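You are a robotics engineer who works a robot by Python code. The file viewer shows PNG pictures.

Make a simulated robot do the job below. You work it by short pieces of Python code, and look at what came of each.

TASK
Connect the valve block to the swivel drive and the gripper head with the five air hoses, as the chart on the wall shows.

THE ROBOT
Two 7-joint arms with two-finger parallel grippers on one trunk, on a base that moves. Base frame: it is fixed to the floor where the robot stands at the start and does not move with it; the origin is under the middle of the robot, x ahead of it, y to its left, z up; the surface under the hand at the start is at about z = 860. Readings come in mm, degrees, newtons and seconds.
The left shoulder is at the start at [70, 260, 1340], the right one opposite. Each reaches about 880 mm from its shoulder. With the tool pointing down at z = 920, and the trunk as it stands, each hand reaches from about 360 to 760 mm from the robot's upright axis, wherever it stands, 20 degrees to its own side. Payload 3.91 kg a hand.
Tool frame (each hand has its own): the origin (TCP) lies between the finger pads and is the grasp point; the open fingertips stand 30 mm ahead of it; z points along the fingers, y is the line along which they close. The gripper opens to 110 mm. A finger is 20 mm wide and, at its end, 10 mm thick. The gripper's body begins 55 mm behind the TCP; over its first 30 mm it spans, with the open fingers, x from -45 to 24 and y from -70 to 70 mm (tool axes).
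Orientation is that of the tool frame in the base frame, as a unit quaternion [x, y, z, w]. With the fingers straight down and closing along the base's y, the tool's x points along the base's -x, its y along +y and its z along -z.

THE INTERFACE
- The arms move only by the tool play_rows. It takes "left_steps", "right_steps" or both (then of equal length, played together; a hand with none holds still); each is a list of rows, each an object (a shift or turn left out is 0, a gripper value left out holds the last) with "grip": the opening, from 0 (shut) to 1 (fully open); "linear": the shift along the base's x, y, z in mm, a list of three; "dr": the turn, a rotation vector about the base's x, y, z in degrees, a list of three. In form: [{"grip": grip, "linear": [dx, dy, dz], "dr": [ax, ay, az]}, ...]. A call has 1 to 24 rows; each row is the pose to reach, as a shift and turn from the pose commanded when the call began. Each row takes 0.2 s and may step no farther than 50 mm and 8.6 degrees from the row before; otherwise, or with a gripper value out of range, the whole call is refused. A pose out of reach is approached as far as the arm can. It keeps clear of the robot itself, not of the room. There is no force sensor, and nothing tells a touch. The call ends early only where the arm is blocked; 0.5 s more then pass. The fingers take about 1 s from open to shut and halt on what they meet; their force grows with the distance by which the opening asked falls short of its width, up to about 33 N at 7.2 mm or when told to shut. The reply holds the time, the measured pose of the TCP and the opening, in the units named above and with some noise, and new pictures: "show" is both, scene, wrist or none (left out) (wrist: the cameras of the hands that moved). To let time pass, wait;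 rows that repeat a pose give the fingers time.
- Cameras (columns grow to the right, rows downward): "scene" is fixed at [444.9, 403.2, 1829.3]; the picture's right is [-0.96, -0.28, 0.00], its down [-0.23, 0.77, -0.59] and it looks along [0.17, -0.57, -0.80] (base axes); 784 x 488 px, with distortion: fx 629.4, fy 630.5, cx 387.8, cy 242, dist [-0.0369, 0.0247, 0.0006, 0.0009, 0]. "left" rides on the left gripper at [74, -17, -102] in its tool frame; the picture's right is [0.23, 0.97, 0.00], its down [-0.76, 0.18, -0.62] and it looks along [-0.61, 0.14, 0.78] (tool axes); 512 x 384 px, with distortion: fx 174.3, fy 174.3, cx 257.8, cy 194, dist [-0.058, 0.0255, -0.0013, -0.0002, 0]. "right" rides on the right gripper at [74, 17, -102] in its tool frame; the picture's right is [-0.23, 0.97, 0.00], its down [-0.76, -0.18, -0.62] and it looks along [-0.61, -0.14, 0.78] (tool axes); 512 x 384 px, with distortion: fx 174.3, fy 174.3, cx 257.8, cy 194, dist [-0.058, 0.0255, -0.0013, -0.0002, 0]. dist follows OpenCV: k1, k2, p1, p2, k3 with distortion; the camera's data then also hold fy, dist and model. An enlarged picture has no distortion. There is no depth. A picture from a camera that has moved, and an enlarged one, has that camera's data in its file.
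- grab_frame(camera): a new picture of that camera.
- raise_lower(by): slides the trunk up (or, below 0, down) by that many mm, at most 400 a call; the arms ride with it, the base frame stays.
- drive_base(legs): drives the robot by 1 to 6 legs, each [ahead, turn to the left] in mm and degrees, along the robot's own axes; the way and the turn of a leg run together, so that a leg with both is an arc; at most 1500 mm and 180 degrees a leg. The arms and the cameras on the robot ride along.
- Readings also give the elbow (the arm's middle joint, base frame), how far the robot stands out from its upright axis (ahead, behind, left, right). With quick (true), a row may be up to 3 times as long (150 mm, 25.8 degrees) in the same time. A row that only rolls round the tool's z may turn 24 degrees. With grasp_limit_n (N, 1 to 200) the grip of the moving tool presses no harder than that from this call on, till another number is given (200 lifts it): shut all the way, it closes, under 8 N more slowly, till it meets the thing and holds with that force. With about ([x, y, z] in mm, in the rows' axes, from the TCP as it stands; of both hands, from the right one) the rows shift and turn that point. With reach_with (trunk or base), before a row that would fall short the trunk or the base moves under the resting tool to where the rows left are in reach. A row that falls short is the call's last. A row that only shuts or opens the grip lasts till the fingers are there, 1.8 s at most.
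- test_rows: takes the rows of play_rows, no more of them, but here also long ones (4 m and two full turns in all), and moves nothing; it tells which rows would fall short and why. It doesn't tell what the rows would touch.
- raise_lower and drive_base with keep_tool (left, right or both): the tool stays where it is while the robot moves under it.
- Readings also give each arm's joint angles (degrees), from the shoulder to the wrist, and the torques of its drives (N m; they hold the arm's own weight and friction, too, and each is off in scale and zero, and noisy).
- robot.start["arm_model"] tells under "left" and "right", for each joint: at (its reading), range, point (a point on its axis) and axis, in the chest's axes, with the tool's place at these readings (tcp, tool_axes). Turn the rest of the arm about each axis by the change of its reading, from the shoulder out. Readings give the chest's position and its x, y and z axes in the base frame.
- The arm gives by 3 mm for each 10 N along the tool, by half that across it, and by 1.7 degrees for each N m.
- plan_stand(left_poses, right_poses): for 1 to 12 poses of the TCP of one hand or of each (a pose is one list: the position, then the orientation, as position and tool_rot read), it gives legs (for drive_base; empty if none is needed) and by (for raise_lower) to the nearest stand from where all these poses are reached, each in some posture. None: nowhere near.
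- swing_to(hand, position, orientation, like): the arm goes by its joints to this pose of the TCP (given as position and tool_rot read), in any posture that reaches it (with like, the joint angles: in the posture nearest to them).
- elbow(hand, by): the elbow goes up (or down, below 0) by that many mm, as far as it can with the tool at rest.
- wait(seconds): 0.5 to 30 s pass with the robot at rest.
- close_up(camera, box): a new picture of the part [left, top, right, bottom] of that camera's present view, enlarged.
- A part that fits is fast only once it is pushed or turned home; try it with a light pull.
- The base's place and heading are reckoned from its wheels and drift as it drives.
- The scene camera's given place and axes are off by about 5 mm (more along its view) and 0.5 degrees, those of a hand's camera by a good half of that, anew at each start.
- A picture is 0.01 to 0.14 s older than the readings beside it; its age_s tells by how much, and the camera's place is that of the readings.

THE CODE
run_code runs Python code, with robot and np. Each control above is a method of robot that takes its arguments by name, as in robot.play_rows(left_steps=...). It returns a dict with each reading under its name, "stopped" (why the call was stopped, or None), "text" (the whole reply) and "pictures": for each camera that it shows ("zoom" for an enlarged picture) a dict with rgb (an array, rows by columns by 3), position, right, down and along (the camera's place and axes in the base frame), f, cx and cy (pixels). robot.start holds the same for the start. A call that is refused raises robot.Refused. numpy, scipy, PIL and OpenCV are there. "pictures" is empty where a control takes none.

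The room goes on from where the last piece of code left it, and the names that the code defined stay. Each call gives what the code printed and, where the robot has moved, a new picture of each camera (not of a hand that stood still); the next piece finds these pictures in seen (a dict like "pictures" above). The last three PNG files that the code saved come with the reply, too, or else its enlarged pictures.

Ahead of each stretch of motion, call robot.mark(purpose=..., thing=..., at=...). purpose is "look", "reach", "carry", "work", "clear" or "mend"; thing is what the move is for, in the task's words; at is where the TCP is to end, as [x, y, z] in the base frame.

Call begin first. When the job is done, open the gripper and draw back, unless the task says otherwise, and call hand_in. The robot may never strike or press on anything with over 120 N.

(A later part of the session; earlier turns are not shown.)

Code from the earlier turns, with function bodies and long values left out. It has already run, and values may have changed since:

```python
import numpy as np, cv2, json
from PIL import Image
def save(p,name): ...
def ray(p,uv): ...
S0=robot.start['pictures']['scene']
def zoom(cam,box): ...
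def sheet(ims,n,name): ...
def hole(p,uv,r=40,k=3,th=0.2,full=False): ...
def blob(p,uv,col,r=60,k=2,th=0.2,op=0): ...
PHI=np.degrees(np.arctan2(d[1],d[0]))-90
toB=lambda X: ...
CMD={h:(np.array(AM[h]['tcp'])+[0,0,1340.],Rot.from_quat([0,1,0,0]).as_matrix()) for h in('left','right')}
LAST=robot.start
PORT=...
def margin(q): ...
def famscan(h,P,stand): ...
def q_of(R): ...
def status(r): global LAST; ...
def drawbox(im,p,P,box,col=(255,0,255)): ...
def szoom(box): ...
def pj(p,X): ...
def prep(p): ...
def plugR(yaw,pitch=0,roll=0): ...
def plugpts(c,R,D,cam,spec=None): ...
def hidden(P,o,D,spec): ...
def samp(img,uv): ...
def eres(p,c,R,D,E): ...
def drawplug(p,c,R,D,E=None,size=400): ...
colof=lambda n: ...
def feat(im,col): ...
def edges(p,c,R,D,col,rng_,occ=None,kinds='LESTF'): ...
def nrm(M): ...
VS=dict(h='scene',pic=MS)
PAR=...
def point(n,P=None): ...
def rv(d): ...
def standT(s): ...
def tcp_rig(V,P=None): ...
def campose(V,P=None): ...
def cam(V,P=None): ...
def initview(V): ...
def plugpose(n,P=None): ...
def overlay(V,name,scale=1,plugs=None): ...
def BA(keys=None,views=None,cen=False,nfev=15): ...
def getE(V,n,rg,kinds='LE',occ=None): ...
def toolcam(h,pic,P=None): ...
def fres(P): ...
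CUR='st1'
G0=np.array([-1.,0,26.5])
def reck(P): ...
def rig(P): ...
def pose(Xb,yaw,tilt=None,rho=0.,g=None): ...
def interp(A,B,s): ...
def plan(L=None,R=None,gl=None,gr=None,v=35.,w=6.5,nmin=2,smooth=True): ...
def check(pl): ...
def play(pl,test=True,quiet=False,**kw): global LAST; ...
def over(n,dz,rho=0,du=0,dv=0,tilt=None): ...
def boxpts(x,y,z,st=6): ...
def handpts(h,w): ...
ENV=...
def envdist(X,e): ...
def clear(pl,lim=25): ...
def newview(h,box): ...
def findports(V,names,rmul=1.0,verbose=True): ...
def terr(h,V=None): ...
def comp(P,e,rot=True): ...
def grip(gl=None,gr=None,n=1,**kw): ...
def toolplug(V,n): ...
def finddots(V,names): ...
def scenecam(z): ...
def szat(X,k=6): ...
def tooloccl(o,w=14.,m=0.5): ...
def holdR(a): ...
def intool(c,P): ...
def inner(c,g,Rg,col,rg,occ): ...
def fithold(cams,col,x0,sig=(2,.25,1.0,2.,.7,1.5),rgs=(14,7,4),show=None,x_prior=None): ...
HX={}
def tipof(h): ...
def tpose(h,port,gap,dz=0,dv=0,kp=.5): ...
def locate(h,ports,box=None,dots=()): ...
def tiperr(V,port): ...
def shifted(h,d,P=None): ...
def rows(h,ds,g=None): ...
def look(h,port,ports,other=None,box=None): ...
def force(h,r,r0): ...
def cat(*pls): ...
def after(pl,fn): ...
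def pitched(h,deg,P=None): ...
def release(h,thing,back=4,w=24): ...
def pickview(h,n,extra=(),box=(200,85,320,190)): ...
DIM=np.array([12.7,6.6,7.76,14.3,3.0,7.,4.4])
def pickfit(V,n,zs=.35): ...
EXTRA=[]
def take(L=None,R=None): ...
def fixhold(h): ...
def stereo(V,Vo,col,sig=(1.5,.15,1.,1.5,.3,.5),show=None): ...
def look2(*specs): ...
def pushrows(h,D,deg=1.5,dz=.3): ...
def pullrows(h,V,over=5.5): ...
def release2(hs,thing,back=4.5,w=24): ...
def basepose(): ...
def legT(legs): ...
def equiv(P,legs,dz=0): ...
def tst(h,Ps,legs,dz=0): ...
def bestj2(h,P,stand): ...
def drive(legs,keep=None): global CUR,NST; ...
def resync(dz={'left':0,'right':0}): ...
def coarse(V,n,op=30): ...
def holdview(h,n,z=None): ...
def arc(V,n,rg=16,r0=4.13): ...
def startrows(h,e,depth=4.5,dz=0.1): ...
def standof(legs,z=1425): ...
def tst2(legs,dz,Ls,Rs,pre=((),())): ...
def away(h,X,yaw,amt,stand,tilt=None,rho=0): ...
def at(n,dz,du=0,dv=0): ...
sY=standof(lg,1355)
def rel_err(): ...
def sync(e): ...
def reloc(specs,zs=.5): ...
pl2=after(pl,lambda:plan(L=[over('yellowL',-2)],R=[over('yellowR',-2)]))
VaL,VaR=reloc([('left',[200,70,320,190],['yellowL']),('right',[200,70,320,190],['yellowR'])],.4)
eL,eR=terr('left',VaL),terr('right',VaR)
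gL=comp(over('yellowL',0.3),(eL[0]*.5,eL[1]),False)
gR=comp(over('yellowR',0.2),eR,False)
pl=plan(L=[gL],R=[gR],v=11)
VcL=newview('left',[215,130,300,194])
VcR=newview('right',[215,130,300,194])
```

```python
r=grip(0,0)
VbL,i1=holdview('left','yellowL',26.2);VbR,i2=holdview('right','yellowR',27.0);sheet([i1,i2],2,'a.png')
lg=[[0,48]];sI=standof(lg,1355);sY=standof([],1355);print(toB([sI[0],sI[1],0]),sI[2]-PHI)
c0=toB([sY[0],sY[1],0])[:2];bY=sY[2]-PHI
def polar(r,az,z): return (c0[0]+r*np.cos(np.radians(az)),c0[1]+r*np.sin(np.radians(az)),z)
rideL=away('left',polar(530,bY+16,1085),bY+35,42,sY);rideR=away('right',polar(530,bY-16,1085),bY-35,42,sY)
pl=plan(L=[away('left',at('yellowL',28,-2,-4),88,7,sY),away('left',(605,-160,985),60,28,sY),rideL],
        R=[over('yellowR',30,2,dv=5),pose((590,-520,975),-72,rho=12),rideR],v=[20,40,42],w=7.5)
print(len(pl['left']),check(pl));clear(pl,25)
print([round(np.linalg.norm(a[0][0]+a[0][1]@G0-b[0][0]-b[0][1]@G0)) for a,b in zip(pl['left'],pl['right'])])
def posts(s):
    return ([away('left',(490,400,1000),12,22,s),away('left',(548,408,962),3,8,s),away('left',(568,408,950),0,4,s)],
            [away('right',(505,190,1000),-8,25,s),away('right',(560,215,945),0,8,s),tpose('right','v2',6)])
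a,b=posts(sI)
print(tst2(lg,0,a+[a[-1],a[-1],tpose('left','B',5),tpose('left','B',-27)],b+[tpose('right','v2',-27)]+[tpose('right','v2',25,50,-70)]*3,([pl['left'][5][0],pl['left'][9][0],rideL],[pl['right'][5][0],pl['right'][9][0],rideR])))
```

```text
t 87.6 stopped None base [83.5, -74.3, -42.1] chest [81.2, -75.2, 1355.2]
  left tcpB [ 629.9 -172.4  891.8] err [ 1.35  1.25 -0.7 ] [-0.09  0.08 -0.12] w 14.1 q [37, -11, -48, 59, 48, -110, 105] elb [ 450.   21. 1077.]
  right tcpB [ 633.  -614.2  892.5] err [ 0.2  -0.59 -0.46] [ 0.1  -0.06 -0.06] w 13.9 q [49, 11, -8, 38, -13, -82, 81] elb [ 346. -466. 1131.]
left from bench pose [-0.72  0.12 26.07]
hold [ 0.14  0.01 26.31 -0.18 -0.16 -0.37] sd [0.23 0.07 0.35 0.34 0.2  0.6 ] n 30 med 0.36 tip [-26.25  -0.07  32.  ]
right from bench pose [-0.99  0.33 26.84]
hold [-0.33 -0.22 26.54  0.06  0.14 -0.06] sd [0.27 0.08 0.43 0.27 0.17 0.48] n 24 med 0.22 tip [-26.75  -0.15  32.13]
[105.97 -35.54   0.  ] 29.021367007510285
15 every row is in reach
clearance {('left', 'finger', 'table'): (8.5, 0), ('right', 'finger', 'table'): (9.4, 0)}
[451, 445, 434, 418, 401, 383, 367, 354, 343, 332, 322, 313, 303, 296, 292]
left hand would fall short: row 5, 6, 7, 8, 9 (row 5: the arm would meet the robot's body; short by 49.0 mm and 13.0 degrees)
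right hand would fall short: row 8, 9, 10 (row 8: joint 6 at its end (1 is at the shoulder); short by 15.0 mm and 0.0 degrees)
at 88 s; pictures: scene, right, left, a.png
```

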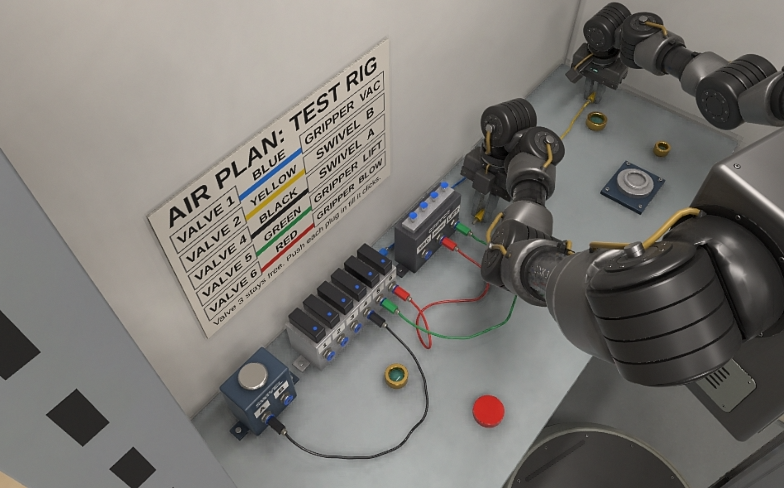

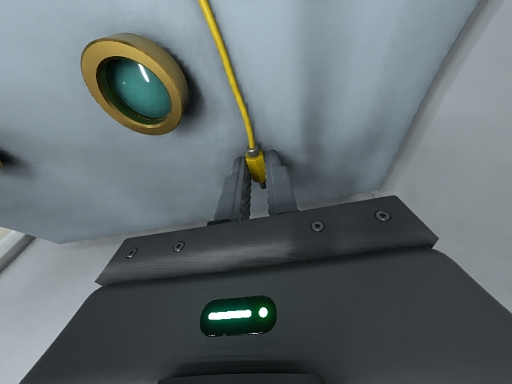

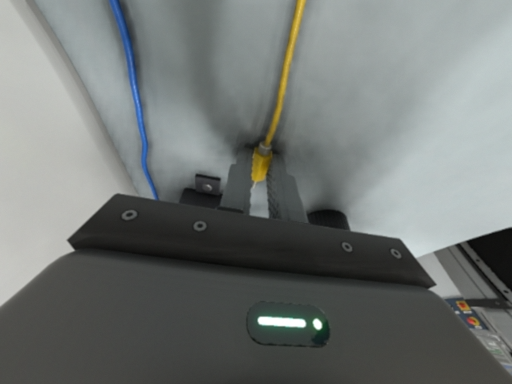

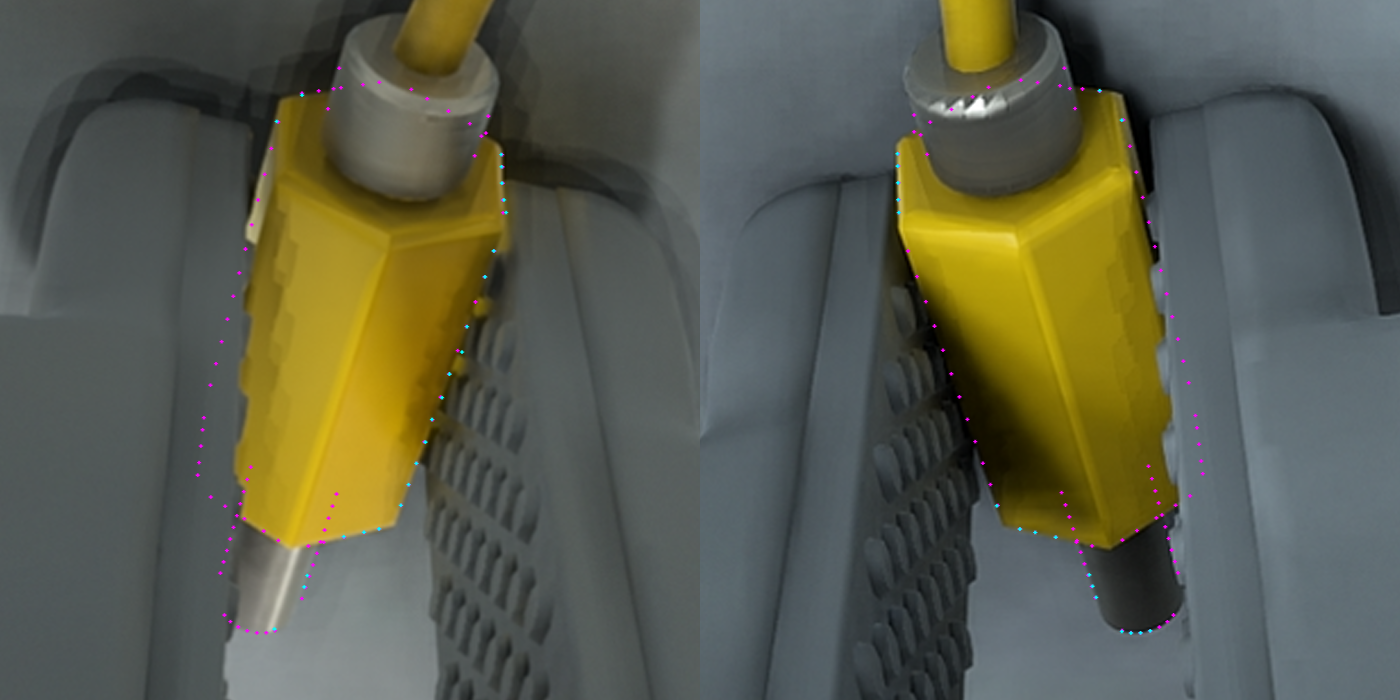

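```python
rideL=away('left',polar(530,bY+15,1015),bY+40,36,sY);rideR=away('right',polar(530,bY-16,1015),bY-35,34,sY)
pl=plan(L=[away('left',at('yellowL',28,-2,-4),88,7,sY),away('left',(605,-160,975),62,26,sY),rideL],
        R=[over('yellowR',30,2,dv=5),pose((590,-520,960),-72,rho=12),rideR],v=[20,40,42],w=7.5)
print(len(pl['left']),check(pl));clear(pl,25)
for tn in(44,48,51):
    lg=[[0,tn]];sI=standof(lg,1425);a,b=posts(sI)
    print(tn,tst2(lg,70,a+[a[-1],a[-1],tpose('left','B',5),tpose('left','B',-27)],b+[tpose('right','v2',-27)]+[tpose('right','v2',25,50,-70)]*3,([pl['left'][4][0],pl['left'][8][0],rideL],[pl['right'][4][0],pl['right'][8][0],rideR])))
```

```text
14 every row is in reach
clearance {('left', 'finger', 'table'): (8.5, 0), ('right', 'finger', 'table'): (9.4, 0), ('left', 'finger', 'cups'): (20.9, 9)}
44 every row is in reach
48 every row is in reach
51 every row is in reach
at 88 s; pictures: scene
```

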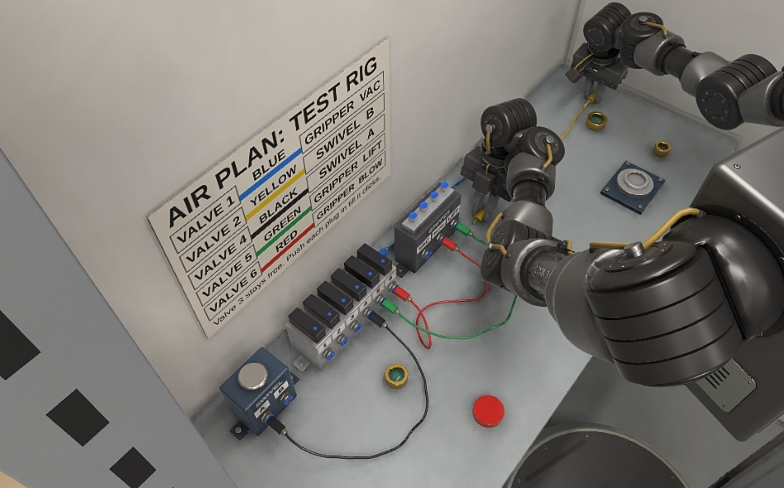

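```python
robot.mark(purpose='carry',thing='yellow hose',at=tpose('right','v2',-14)[0].round(1).tolist())
r=play(pl);e0=rel_err()
r=robot.raise_lower(by=70);status(r)
for h in CMD: CMD[h]=(CMD[h][0]+[0,0,70],CMD[h][1])
save(zoom('scene',[380,40,700,300]),'a.png')
```

```text
14 rows
t 90.9 stopped None base [83.5, -74.3, -42.2] chest [82.2, -74.0, 1354.6]
  left tcpB [ 624.3  -60.  1033.2] err [ 1.9   1.1  -0.44] [0.17 0.51 0.19] w 14.1 q [40, 31, -76, 127, 34, -97, 88] elb [ 521.  274. 1097.]
  right tcpB [ 530.9 -329.6 1033. ] err [ 0.29 -1.2  -0.96] [0.23 0.26 0.09] w 13.9 q [12, 4, -18, 126, -40, -97, 95] elb [ 181. -354.  990.]
t 92.5 stopped None base [83.4, -74.3, -42.2] chest [82.1, -74.7, 1424.3]
  left tcpB [ 624.7  -59.1 1103.6] err [ 2.31  1.93 69.96] [0.11 0.49 0.3 ] w 14.1 q [40, 31, -77, 127, 35, -97, 88] elb [ 526.  274. 1171.]
  right tcpB [ 529.8 -330.  1102.1] err [-0.76 -1.54 68.14] [0.1  0.19 0.04] w 13.9 q [12, 4, -18, 126, -39, -97, 95] elb [ 181. -354. 1059.]
at 92 s; pictures: scene, right, left, a.png
```

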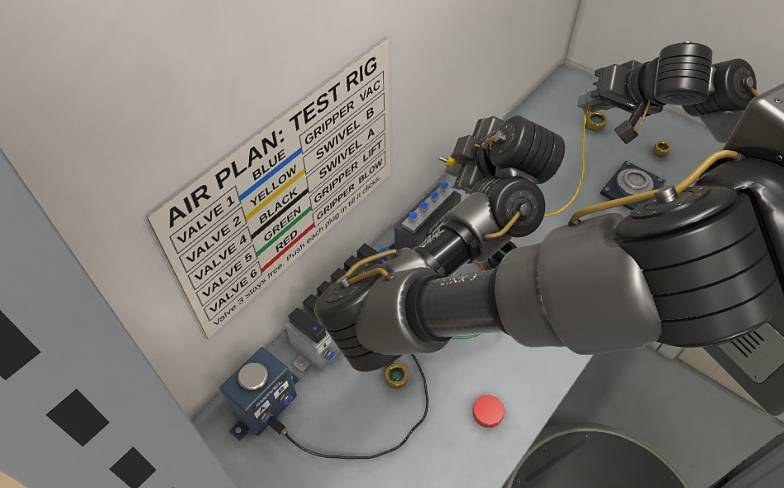

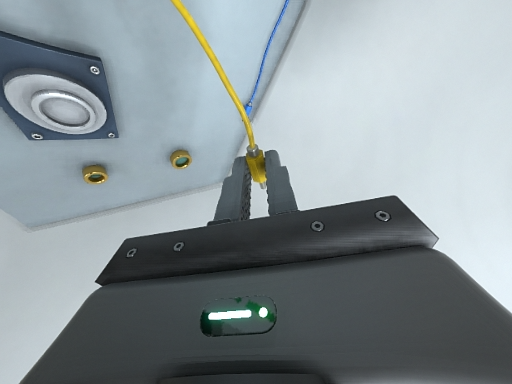

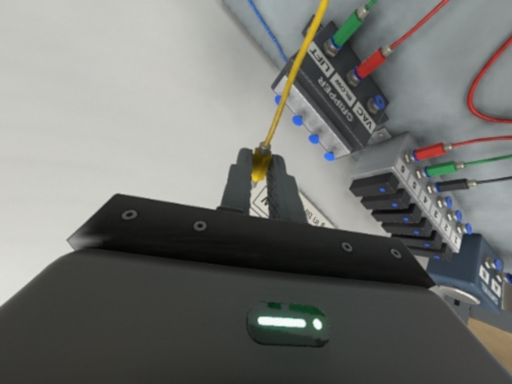

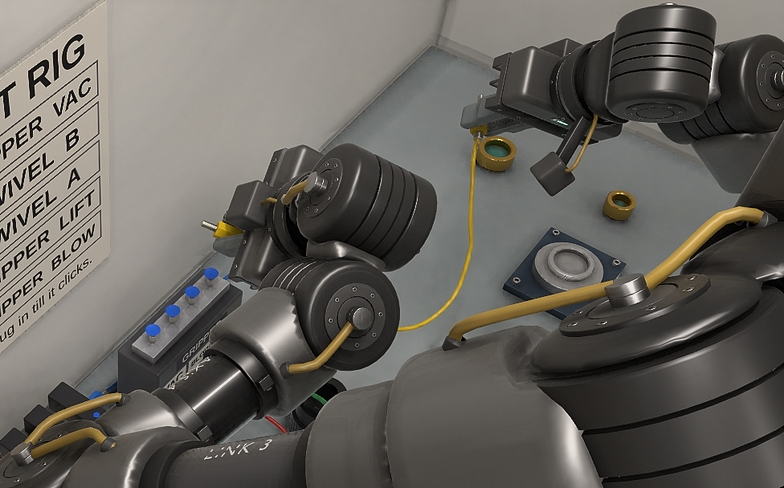

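```python
print(LAST['stands out'])
s=standof([],1425)
for q,p in famscan('left',CMD['left'],s)[::2]:
    if q[5]<-40: print(q.round(0),p[3].round(0),'r',np.linalg.norm(p[3][:2]-c0).round(),margin(q).min().round())
# the rack's post, from the scene camera and the left camera's first pictures
sc=dict(S0);sc['position'],Rs=campose(VS);sc['right'],sc['down'],sc['along']=Rs.T
for uv in[(0,148),(100,293),(235,487)]:
    o,d=ray(sc,uv);o,d=toB(o),toB(d);print('post edge at u=335/345/380:',[(o[1]+d[1]/d[0]*(u-o[0])).round(1) for u in(335,345,380)])
```

```text
[532.0, 284.0, 501.0, 343.0]
[ 46.  32. -86. 127.  43. -97.  88.] [ 546.  271. 1193.] r 536.0 17.0
[ 32.  29. -63. 127.  18. -96.  93.] [ 492.  274. 1139.] r 495.0 17.0
[ 18.  19. -37. 127. -14. -96.  99.] [ 421.  240. 1086.] r 418.0 17.0
[ 12.   6. -19. 127. -41. -97. 104.] [ 369.  181. 1062.] r 341.0 17.0
post edge at u=335/345/380: [np.float64(530.7), np.float64(529.1), np.float64(523.5)]
post edge at u=335/345/380: [np.float64(530.8), np.float64(529.2), np.float64(523.6)]
post edge at u=335/345/380: [np.float64(531.4), np.float64(529.8), np.float64(524.4)]
at 92 s; pictures: none, as the robot has not moved
```

```python
r=robot.elbow(hand='left',by=-70);status(r)
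el=toB(r['left_elbow']);print('elbow radius',np.linalg.norm(el[:2]-c0),r['stands out'])
if np.linalg.norm(el[:2]-c0)<475:
    e0=rel_err();r=drive([[0,46]]);sync(e0)
```

```text
t 93.9 stopped None base [83.5, -74.3, -42.1] chest [82.4, -74.5, 1424.2]
  left tcpB [ 623.4  -59.9 1103.9] err [1.01 1.16 0.26] [ 0.26 -0.1   0.31] w 14.1 q [23, 24, -46, 127, -2, -96, 97] elb [ 446.  261. 1105.]
  right tcpB [ 529.9 -329.6 1102.5] err [-0.69 -1.19 -1.46] [0.1  0.19 0.04] w 13.9 q [12, 4, -18, 126, -39, -97, 94] elb [ 180. -354. 1058.]
elbow radius 451.4016614945054 [532.0, 284.0, 468.0, 342.0]
t 96.5 stopped None base [79.9, -73.0, 3.3] chest [82.2, -74.9, 1424.2]
  left tcpB [ 485.7  317.2 1103.6] err [ 2.81  3.2  -0.04] [0.24 0.15 0.34] w 14.1 q [23, 24, -46, 127, -2, -96, 97] elb [ 135.  415. 1104.]
  right tcpB [ 613.    60.9 1101.5] err [ 4.2  -0.02 -2.46] [0.03 0.29 0.09] w 13.9 q [12, 4, -18, 126, -39, -97, 95] elb [ 387. -206. 1059.]
at 96 s; pictures: scene, right, left
```

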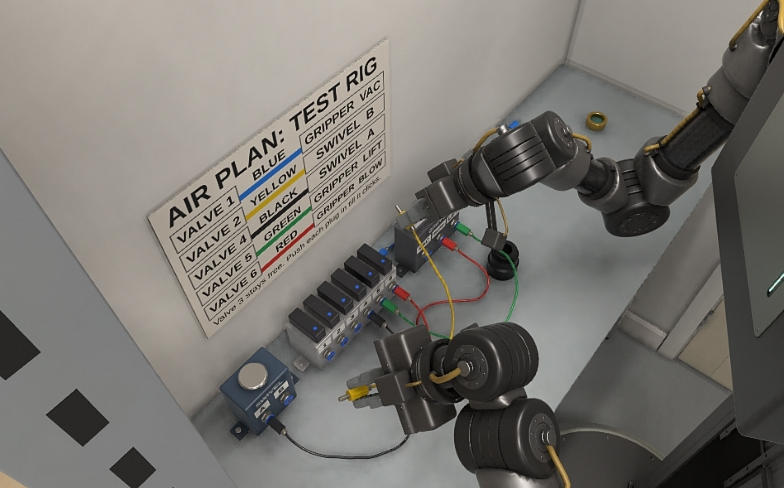

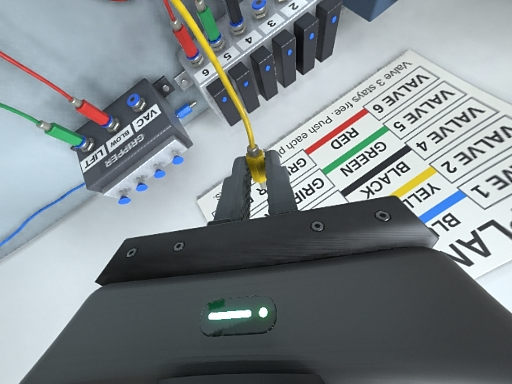

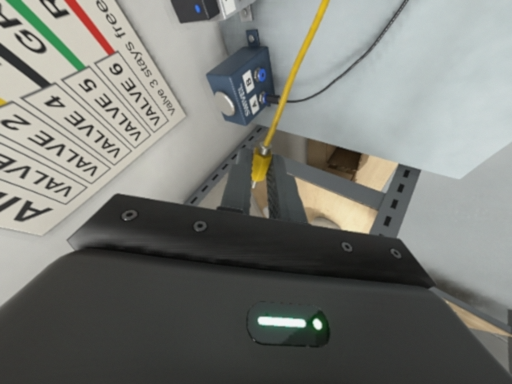

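```python
VL=newview('left',[165,0,305,195]);VR=newview('right',[105,0,345,210])
def bigfind(V,names,r=9):
    c=cam(V)
    for n in names:
        X=point(n);dep=(X-c['position'])@c['R'][:,2];u=pj(c,X);ppm=c['f']/dep;H,W=c['rgb'].shape[:2]
        if not(10<u[0]<W-10 and 10<u[1]<H-10): continue
        o=hole(V['pic'],u,int(25*ppm),2) if n in PORT else blob(V['pic'],u,'blue',int(16*ppm),2)
        if o is not None and np.linalg.norm(o-u)<r*ppm: V['pts'][n]=o
bigfind(VL,['B','d1']);bigfind(VR,['VAC','v3','d6','d4','d3','d2','d1']);print(VL['pts'],VR['pts'])
VL['sp']=VR['sp']=.8
keys=[CUR,'n%d'%VL['id'],'n%d'%VR['id']];BA(keys,[VL,VR]);print(BA.info,[PAR[k] for k in keys])
ims=[]
for V in(VL,VR):
    h=V['h'];P=tcp_rig(V);z=szat(P[0]+P[1]@HX[h][:3]);old=HX[h].copy()
    x=fithold([intool(cam(V),P),intool(z,P)],'yellow',HX[h],sig=(1.5,.15,1,1.5,.3,.5),rgs=(14,8,5,4),show=ims);print('   before',old,tipof(h));V['x']=x
sheet(ims,2,'a.png');overlay(VR,'b.png',.8,[])
```

```text
{'B': array([656.24, 469.1 ]), 'd1': array([255.32,  52.93])} {'VAC': array([251.26, 612.33]), 'd6': array([823.34, 620.46]), 'd4': array([1087.41,  423.97]), 'd3': array([1222.27,  323.89]), 'd2': array([1359.22,  221.98]), 'd1': array([1498.14,  118.57])}
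[(63, 'left', [0.21]), (64, 'right', [0.15])] [array([-5.14,  1.17,  0.02]), array([-0.01, -0.25,  0.47, -0.  , -0.04, -0.02]), array([-0.03,  0.26,  0.94,  0.01, -0.  ,  0.02])]
hold [-0.07  0.04 26.61 -0.01  0.17 -0.48] sd [0.07 0.04 0.13 0.49 0.15 0.47] n 62 med 0.34 tip [-26.48   0.12  32.23]
   before [ 0.14  0.01 26.31 -0.18 -0.16 -0.37] [-26.25  -0.07  32.  ]
hold [ 0.14 -0.05 25.61  0.11 -0.24 -0.02] sd [0.11 0.06 0.2  0.42 0.21 0.46] n 52 med 0.35 tip [-26.28  -0.17  31.17]
   before [-0.33 -0.22 26.54  0.06  0.14 -0.06] [-26.75  -0.15  32.13]
at 96 s; pictures: a.png, b.png
```

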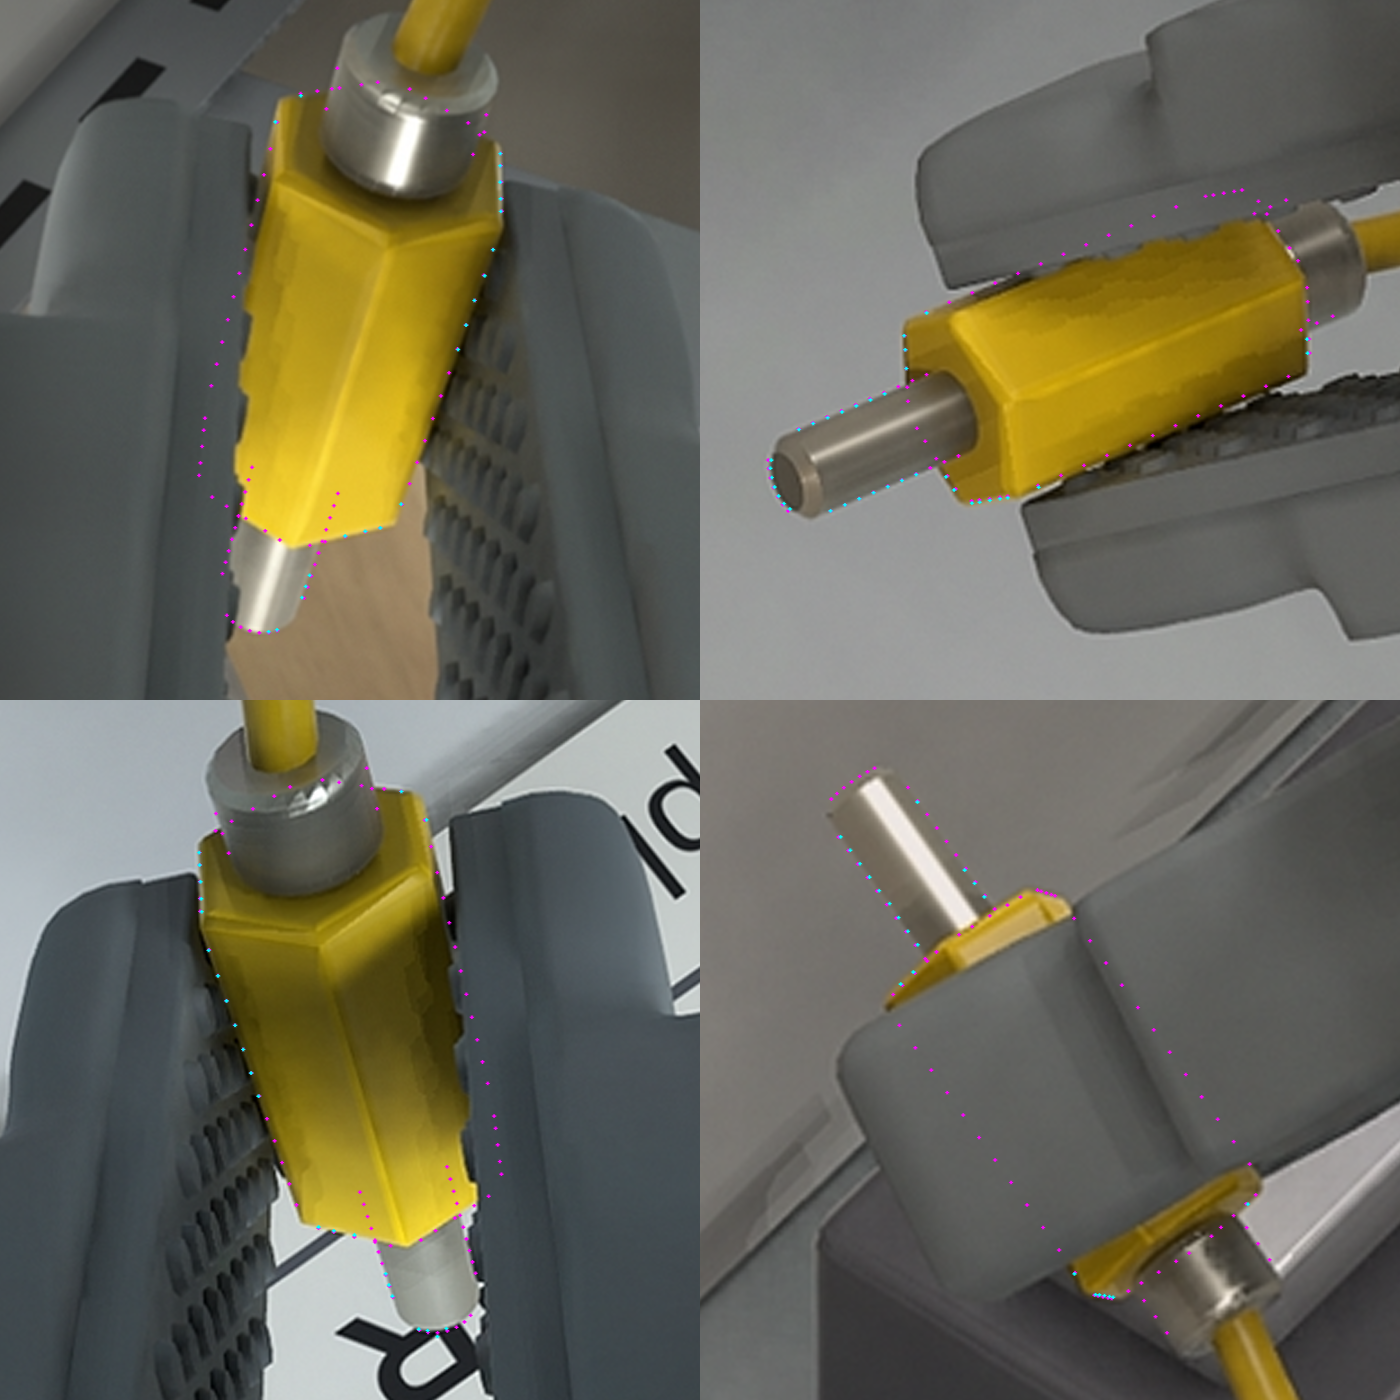

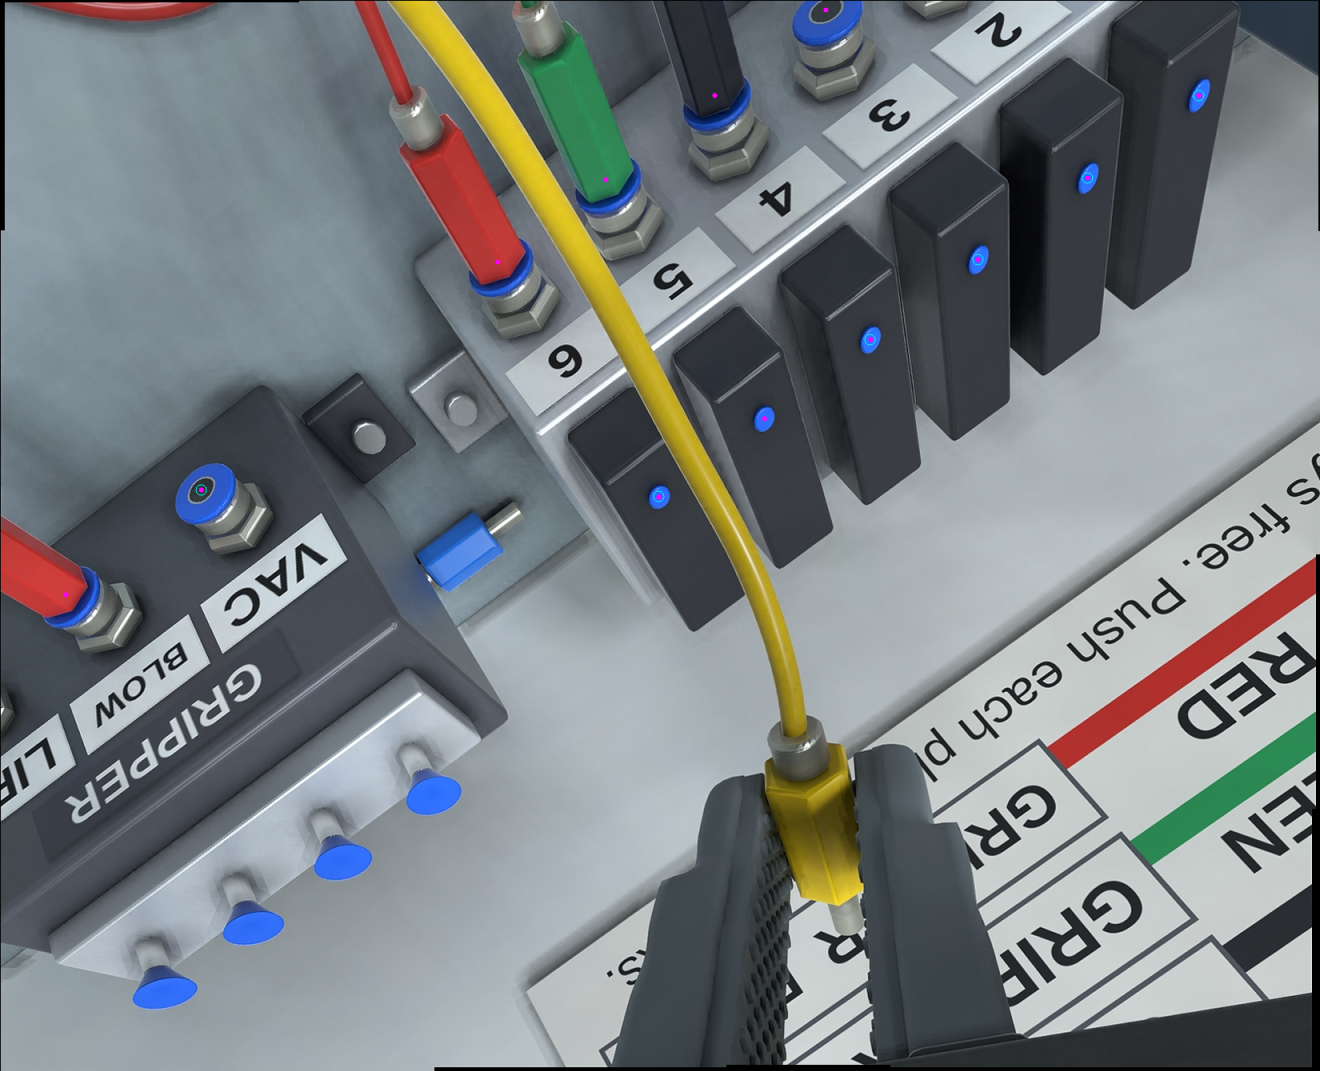

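```python
HX['left']=(HX['left']+VL['x'])/2;HX['right']=.3*HX['right']+.7*VR['x']
sI=standof([],1425);a,b=posts(sI)
pl=plan(L=[away('left',(495,385,1050),35,30,sI)]+a,R=[away('right',(530,150,1055),-8,32,sI)]+b,v=[40,40,30,18],w=7.5)
print(len(pl['left']),check(pl));clear(pl,30)
pl2=after(pl,lambda:plan(R=[tpose('right','v2',-27)]));print(check(pl2))
for P in a+[tpose('left','B',-25)]:
    o=[x for x in famscan('left',P,sI) if x[0][5]<-40];print([x[1][3].round().tolist() for x in(o[0],o[len(o)//2],o[-1])])
```

```text
16 every row is in reach
clearance {('right', 'finger', 'ports'): (22.4, 15), 'hands': (53.7, 15)}
every row is in reach
[[168.0, 276.0, 1068.0], [146.0, 223.0, 1058.0], [308.0, 506.0, 1442.0]]
[[267.0, 267.0, 1116.0], [214.0, 268.0, 1085.0], [238.0, 495.0, 1232.0]]
[[338.0, 219.0, 1179.0], [236.0, 279.0, 1098.0], [263.0, 468.0, 1223.0]]
[[343.0, 218.0, 1186.0], [284.0, 280.0, 1132.0], [333.0, 383.0, 1226.0]]
at 96 s; pictures: scene
```

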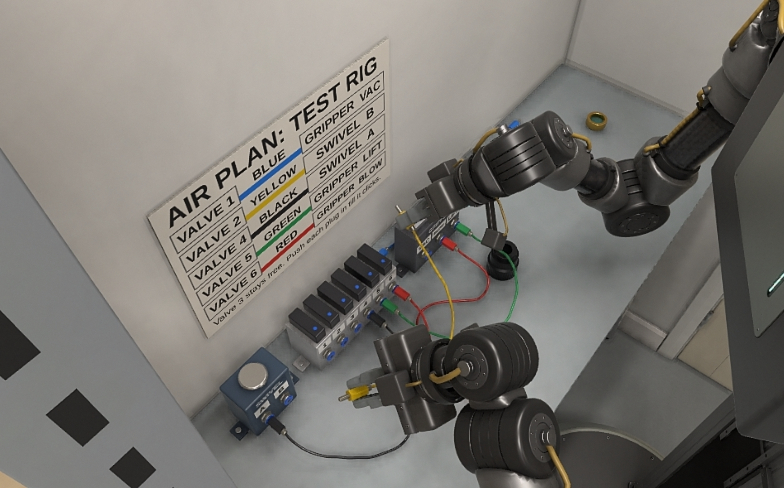

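```python
r=play(pl)
VR=locate('right',['v3','v1','B','VAC'],[130,100,470,225]);VL=locate('left',['v3','v2','v1','B'],[0,90,300,215])
arc(VR,'v2');BA(['n%d'%VR['id']],[VR]);print(BA.info)
ims=[];stereo(VR,VL,'yellow',sig=(1.5,.15,.4,1.,.3,.5),show=ims);sheet(ims,2,'a.png');eR=tiperr(VR,'v2')
```

```text
16 rows
t 100.8 stopped None base [79.9, -73.0, 3.2] chest [82.2, -74.2, 1424.1]
  left tcpB [565.1 409.3 975.2] err [-0.08  1.1  -0.02] [-0.16  0.06 -0.27] w 14.1 q [25, -6, 4, 82, -15, -92, -14] elb [ 238.  278. 1100.]
  right tcpB [594.2 218.5 930.9] err [-1.37 -0.77  0.83] [-0.23 -0.05 -0.09] w 13.9 q [36, -10, -35, 59, -42, -87, 104] elb [ 455.  -58. 1137.]
   v1 off [-1.06  0.06] r 4.13 rms 0.06 
   B off [-0.28 -0.13] r 4.15 rms 0.06 
  fit [(65, 'right', [0.28])] [ 1.16  0.78 -0.73  0.02 -0.   -0.08] [0.25 0.17 0.24]
   v2 off [-0.53 -0.86] r 4.24 rms 0.06 
   v1 off [-0.44 -0.93] r 4.19 rms 0.06 
   B off [-0.26 -1.11] r 4.20 rms 0.06 
  fit [(66, 'left', [0.24])] [ 0.44 -0.08  0.64  0.03 -0.05 -0.03] [0.35 0.18 0.33]
   arc v2 36 shift [-1.08  0.28] med 0.15
[(65, 'right', [0.39])]
hold [ 0.08 -0.09 25.89 -0.08 -0.41 -0.06] sd [0.08 0.06 0.1  0.23 0.18 0.45] n 47 med 0.28 tip [-26.32  -0.28  31.54]
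  right v2 tip - port [-6.46  0.19 -0.15] yaw -0.5 pitch -0.1
at 101 s; pictures: scene, right, left, a.png
```

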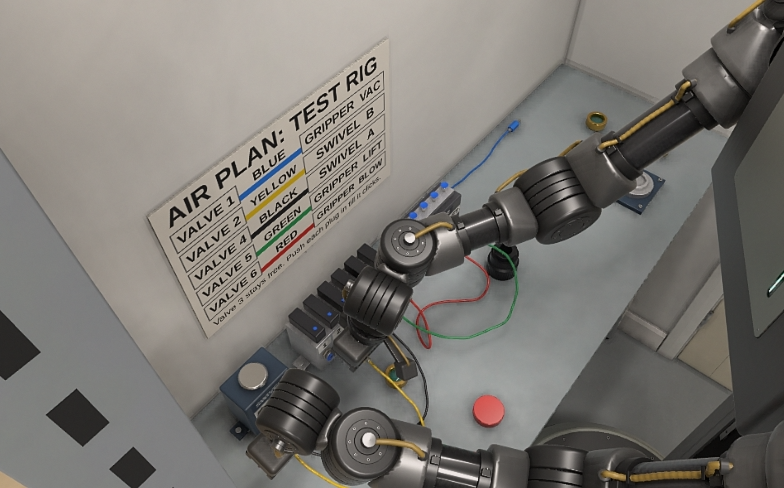

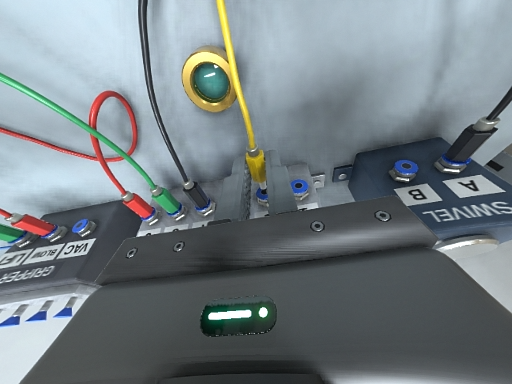

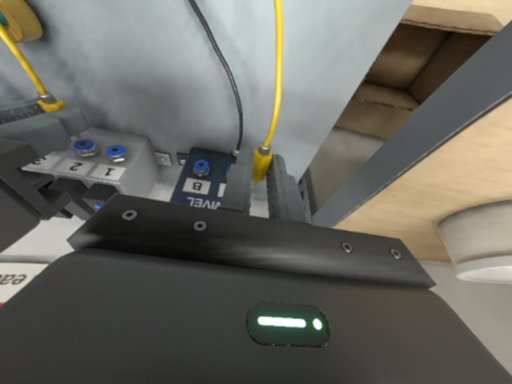

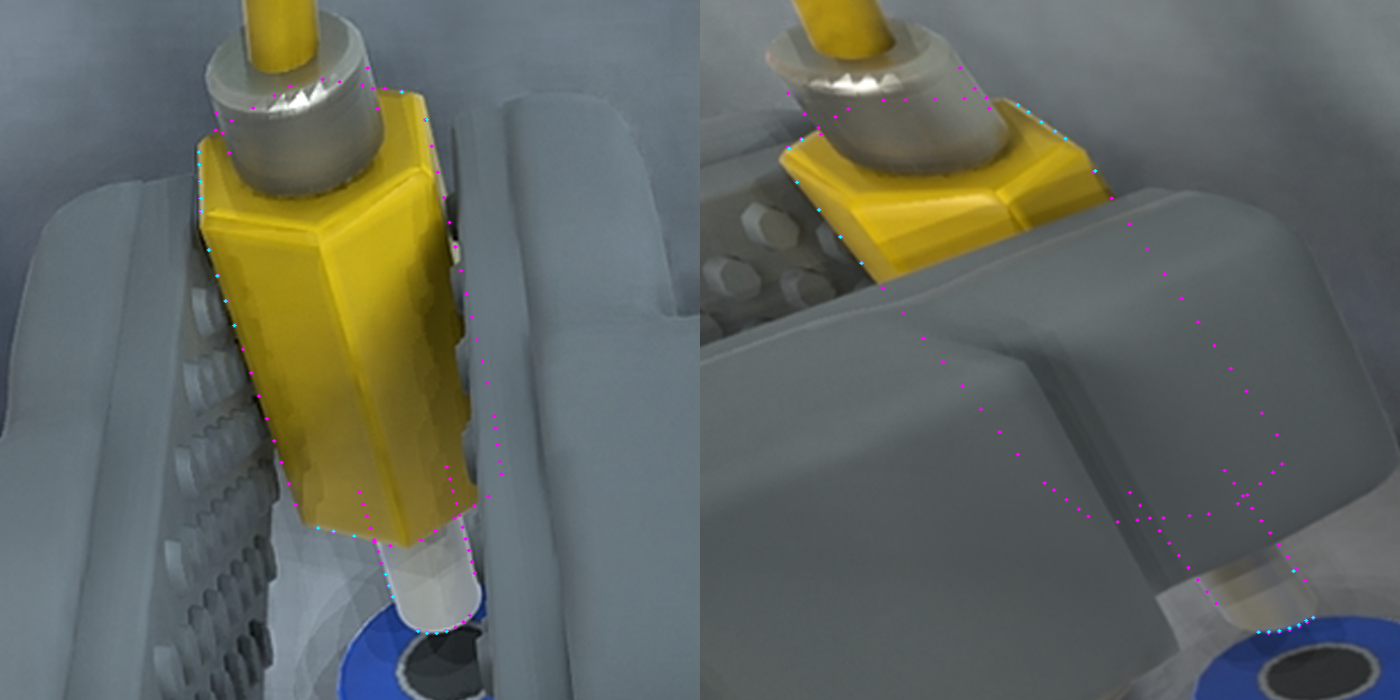

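```python
robot.mark(purpose='work',thing='yellow hose plug into valve 2',at=tpose('right','v2',-14)[0].round(1).tolist())
r0=LAST
r=play(startrows('right',eR,dz=.3),test=False);print('force',force('right',r,r0))
sR=('right','v2',['v1','B'],[220,130,445,205])
VR,=look2(sR)
```

```text
5 rows
t 102.4 stopped None base [79.9, -73.0, 3.2] chest [82.3, -75.2, 1424.1]
  left tcpB [564.8 409.5 975.4] err [-0.38  1.3   0.18] [-0.16  0.06 -0.27] w 14.1 q [25, -6, 4, 82, -15, -92, -14] elb [ 238.  278. 1100.]
  right tcpB [605.3 219.1 929.4] err [-1.28  0.02 -1.11] [-0.07  0.23  0.06] w 13.9 q [37, -10, -35, 57, -42, -86, 102] elb [ 461.  -57. 1144.]
force [ 4.5 -0.2  1.1]
  right v2 tip - port [ 3.83 -0.21 -0.45] yaw -0.4 pitch -0.3
     ports ['v1', 'B'] tool - command [-0.97  0.09 -0.67]
at 102 s; pictures: scene, right, a.png
```

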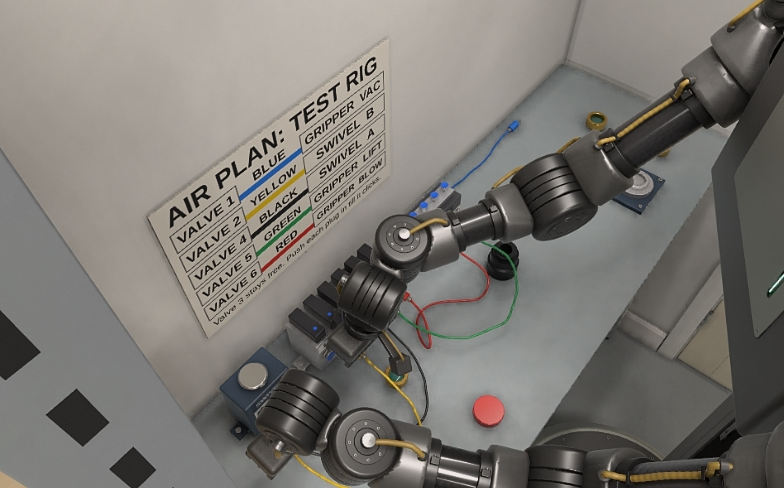

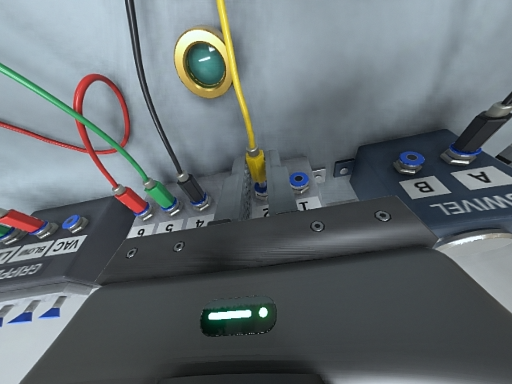

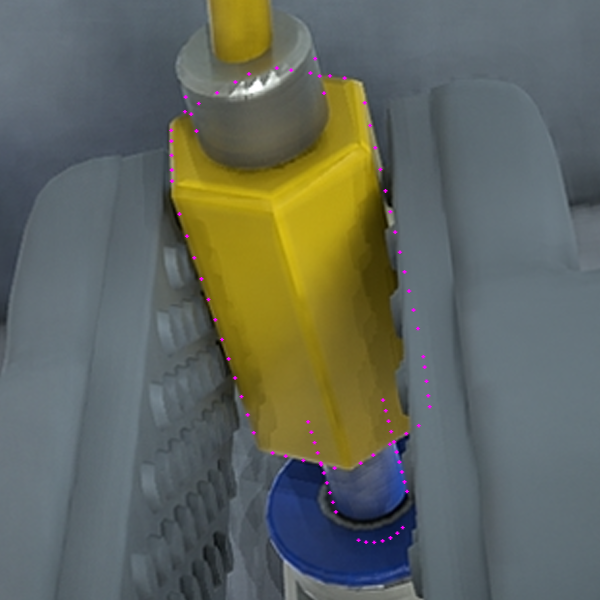

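```python
def seat(h,spec,D=18.,over=5.5,deg=1.0):
    r=play(pushrows(h,D,deg));print('force',force(h,r,r0))
    V,=look2(spec);im1=np.array(Image.open('a.png'))
    if V['e'][0]+V['e'][2]<13.4: print('NOT HOME');return V,False
    r=play(pullrows(h,V,over),test=False);print('force',force(h,r,r0))
    V,=look2(spec);sheet([im1,np.array(Image.open('a.png'))],2,'a.png');return V,V['e'][0]+V['e'][2]>13.3
VR,ok=seat('right',sR);print(ok)
```

```text
7 rows
t 104.1 stopped None base [79.8, -73.0, 3.2] chest [78.8, -74.1, 1424.8]
  left tcpB [563.7 408.8 976. ] err [-1.5   0.61  0.78] [-0.25 -0.08 -0.28] w 14.1 q [25, -6, 4, 82, -15, -92, -14] elb [ 238.  278. 1100.]
  right tcpB [615.9 218.6 928.8] err [-8.2  -0.44 -1.5 ] [-0.24  0.73  0.38] w 13.9 q [38, -10, -35, 54, -40, -84, 101] elb [ 468.  -52. 1149.]
force [19.3  3.4 -1.2]
  right v2 tip - port [14.62 -0.1  -0.59] yaw -0.1 pitch 0.1
     ports ['v1', 'B'] tool - command [-7.96  0.09 -0.89]
4 rows
t 105.0 stopped None base [80.2, -73.0, 3.2] chest [83.5, -75.5, 1424.4]
  left tcpB [567.3 409.  973.1] err [ 2.1   0.84 -2.12] [-0.16  0.06 -0.27] w 14.1 q [25, -6, 4, 82, -15, -92, -14] elb [ 238.  278. 1100.]
  right tcpB [614.2 218.4 928.9] err [ 3.49 -0.65 -1.4 ] [-0.11 -0.2  -0.1 ] w 13.9 q [38, -10, -37, 56, -40, -85, 102] elb [ 468.  -60. 1149.]
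force [-9.3 -1.9  2.5]
  right v2 tip - port [13.96 -0.29 -0.1 ] yaw -0.5 pitch 1.1
     ports ['v1', 'B'] tool - command [ 4.43  0.13 -0.93]
True
at 105 s; pictures: scene, right, a.png
```

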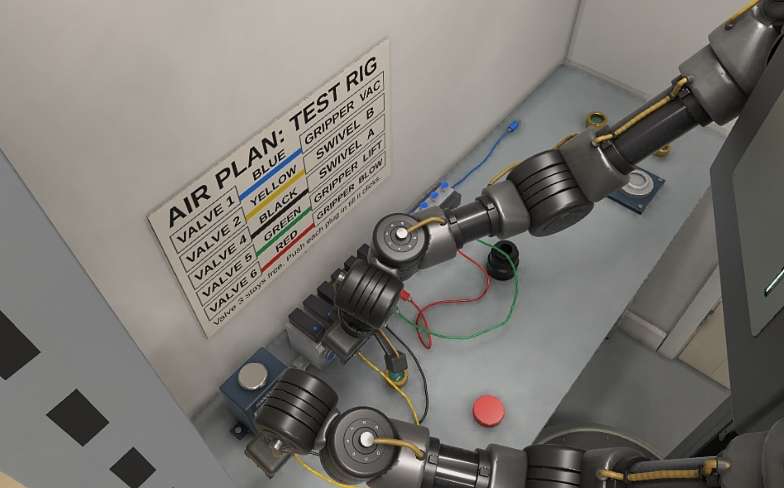

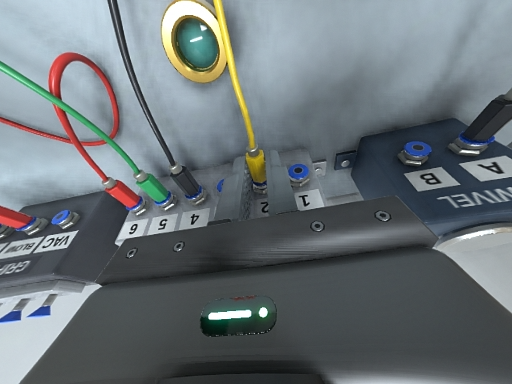

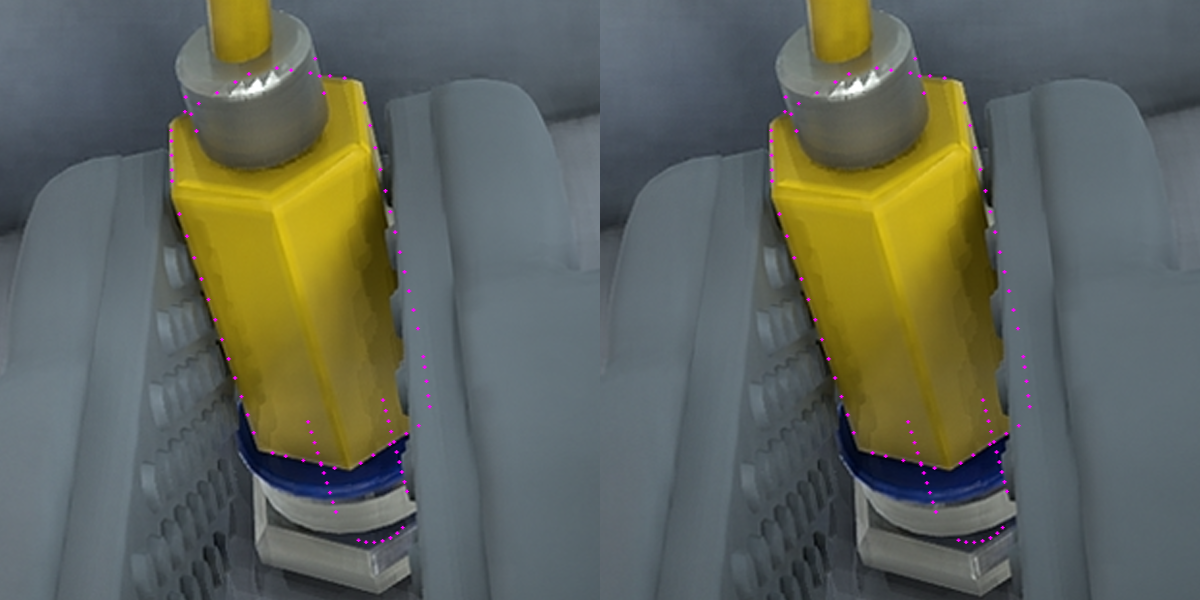

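```python
release2(['right'],'yellow hose plug in valve 2',back=4,w=24)
ENV['p_v2']=('b',(595,629),(211,225),913)
robot.mark(purpose='carry',thing='yellow hose',at=tpose('left','B',-14)[0].round(1).tolist())
pl=plan(L=[away('left',(583,353,938),0,2,sI),tpose('left','B',6)],R=[away('right',(578,155,955),0,5,sI),away('right',(572,150,958),0,6,sI)],gr=32,v=[25,14])
print(check(after(pl,lambda:plan(L=[tpose('left','B',-27)]))));clear(pl,20);r=play(pl)
VL=locate('left',['v3','v1'],[0,100,300,215]);VR=locate('right',['v3','v1','B','VAC'],[130,90,512,225])
arc(VL,'B');BA(['n%d'%VL['id']],[VL]);print(BA.info)
ims=[];stereo(VL,VR,'yellow',sig=(1.5,.15,.4,1.,.3,.5),show=ims);sheet(ims,2,'a.png');eL=tiperr(VL,'B')
```

```text
every row is in reach
clearance {('right', 'finger', 'p_v2'): (16.9, 0), 'hands': (57.7, 0), ('left', 'finger', 'p_A'): (14.7, 5)}
8 rows
t 109.9 stopped None base [79.9, -73.0, 3.2] chest [83.2, -74.2, 1425.1]
  left tcpB [595.3 349.9 930.5] err [-0.19  0.1  -0.17] [-0.06 -0.15 -0.19] w 14.1 q [28, -7, -7, 69, -10, -86, -7] elb [ 252.  273. 1107.]
  right tcpB [568.3 148.3 981.7] err [-0.82 -0.33 -1.46] [-0.2  -0.02  0.18] w 32.0 q [19, -3, -34, 95, -16, -102, 76] elb [ 399. -135. 1080.]
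   v3 off [-1.55 -1.53] r 4.41 rms 0.05 
   v1 off [-1.06 -1.46] r 4.19 rms 0.06 
  fit [(70, 'left', [0.08])] [ 0.9   0.15  0.65 -0.04 -0.01  0.04] [0.31 0.26 0.34]
   v1 off [ 0.21 -2.18] r 4.11 rms 0.06 
   B off [ 0.73 -2.3 ] r 4.15 rms 0.07 
   VAC off [-1.18 -2.07] r 4.13 rms 0.06 
  fit [(71, 'right', [0.14])] [ 0.8  -0.09  1.23  0.01 -0.07  0.  ] [0.19 0.2  0.16]
   arc B 25 shift [ 0.75 -0.13] med 0.16
[(70, 'left', [0.18])]
hold [ 0.04 -0.   26.35 -0.23  0.46 -0.16] sd [0.08 0.05 0.1  0.24 0.2  0.47] n 56 med 0.23 tip [-26.35   0.21  32.07]
  left B tip - port [-5.2   0.58  0.53] yaw 0.3 pitch -0.0
at 110 s; pictures: scene, right, left, a.png
```

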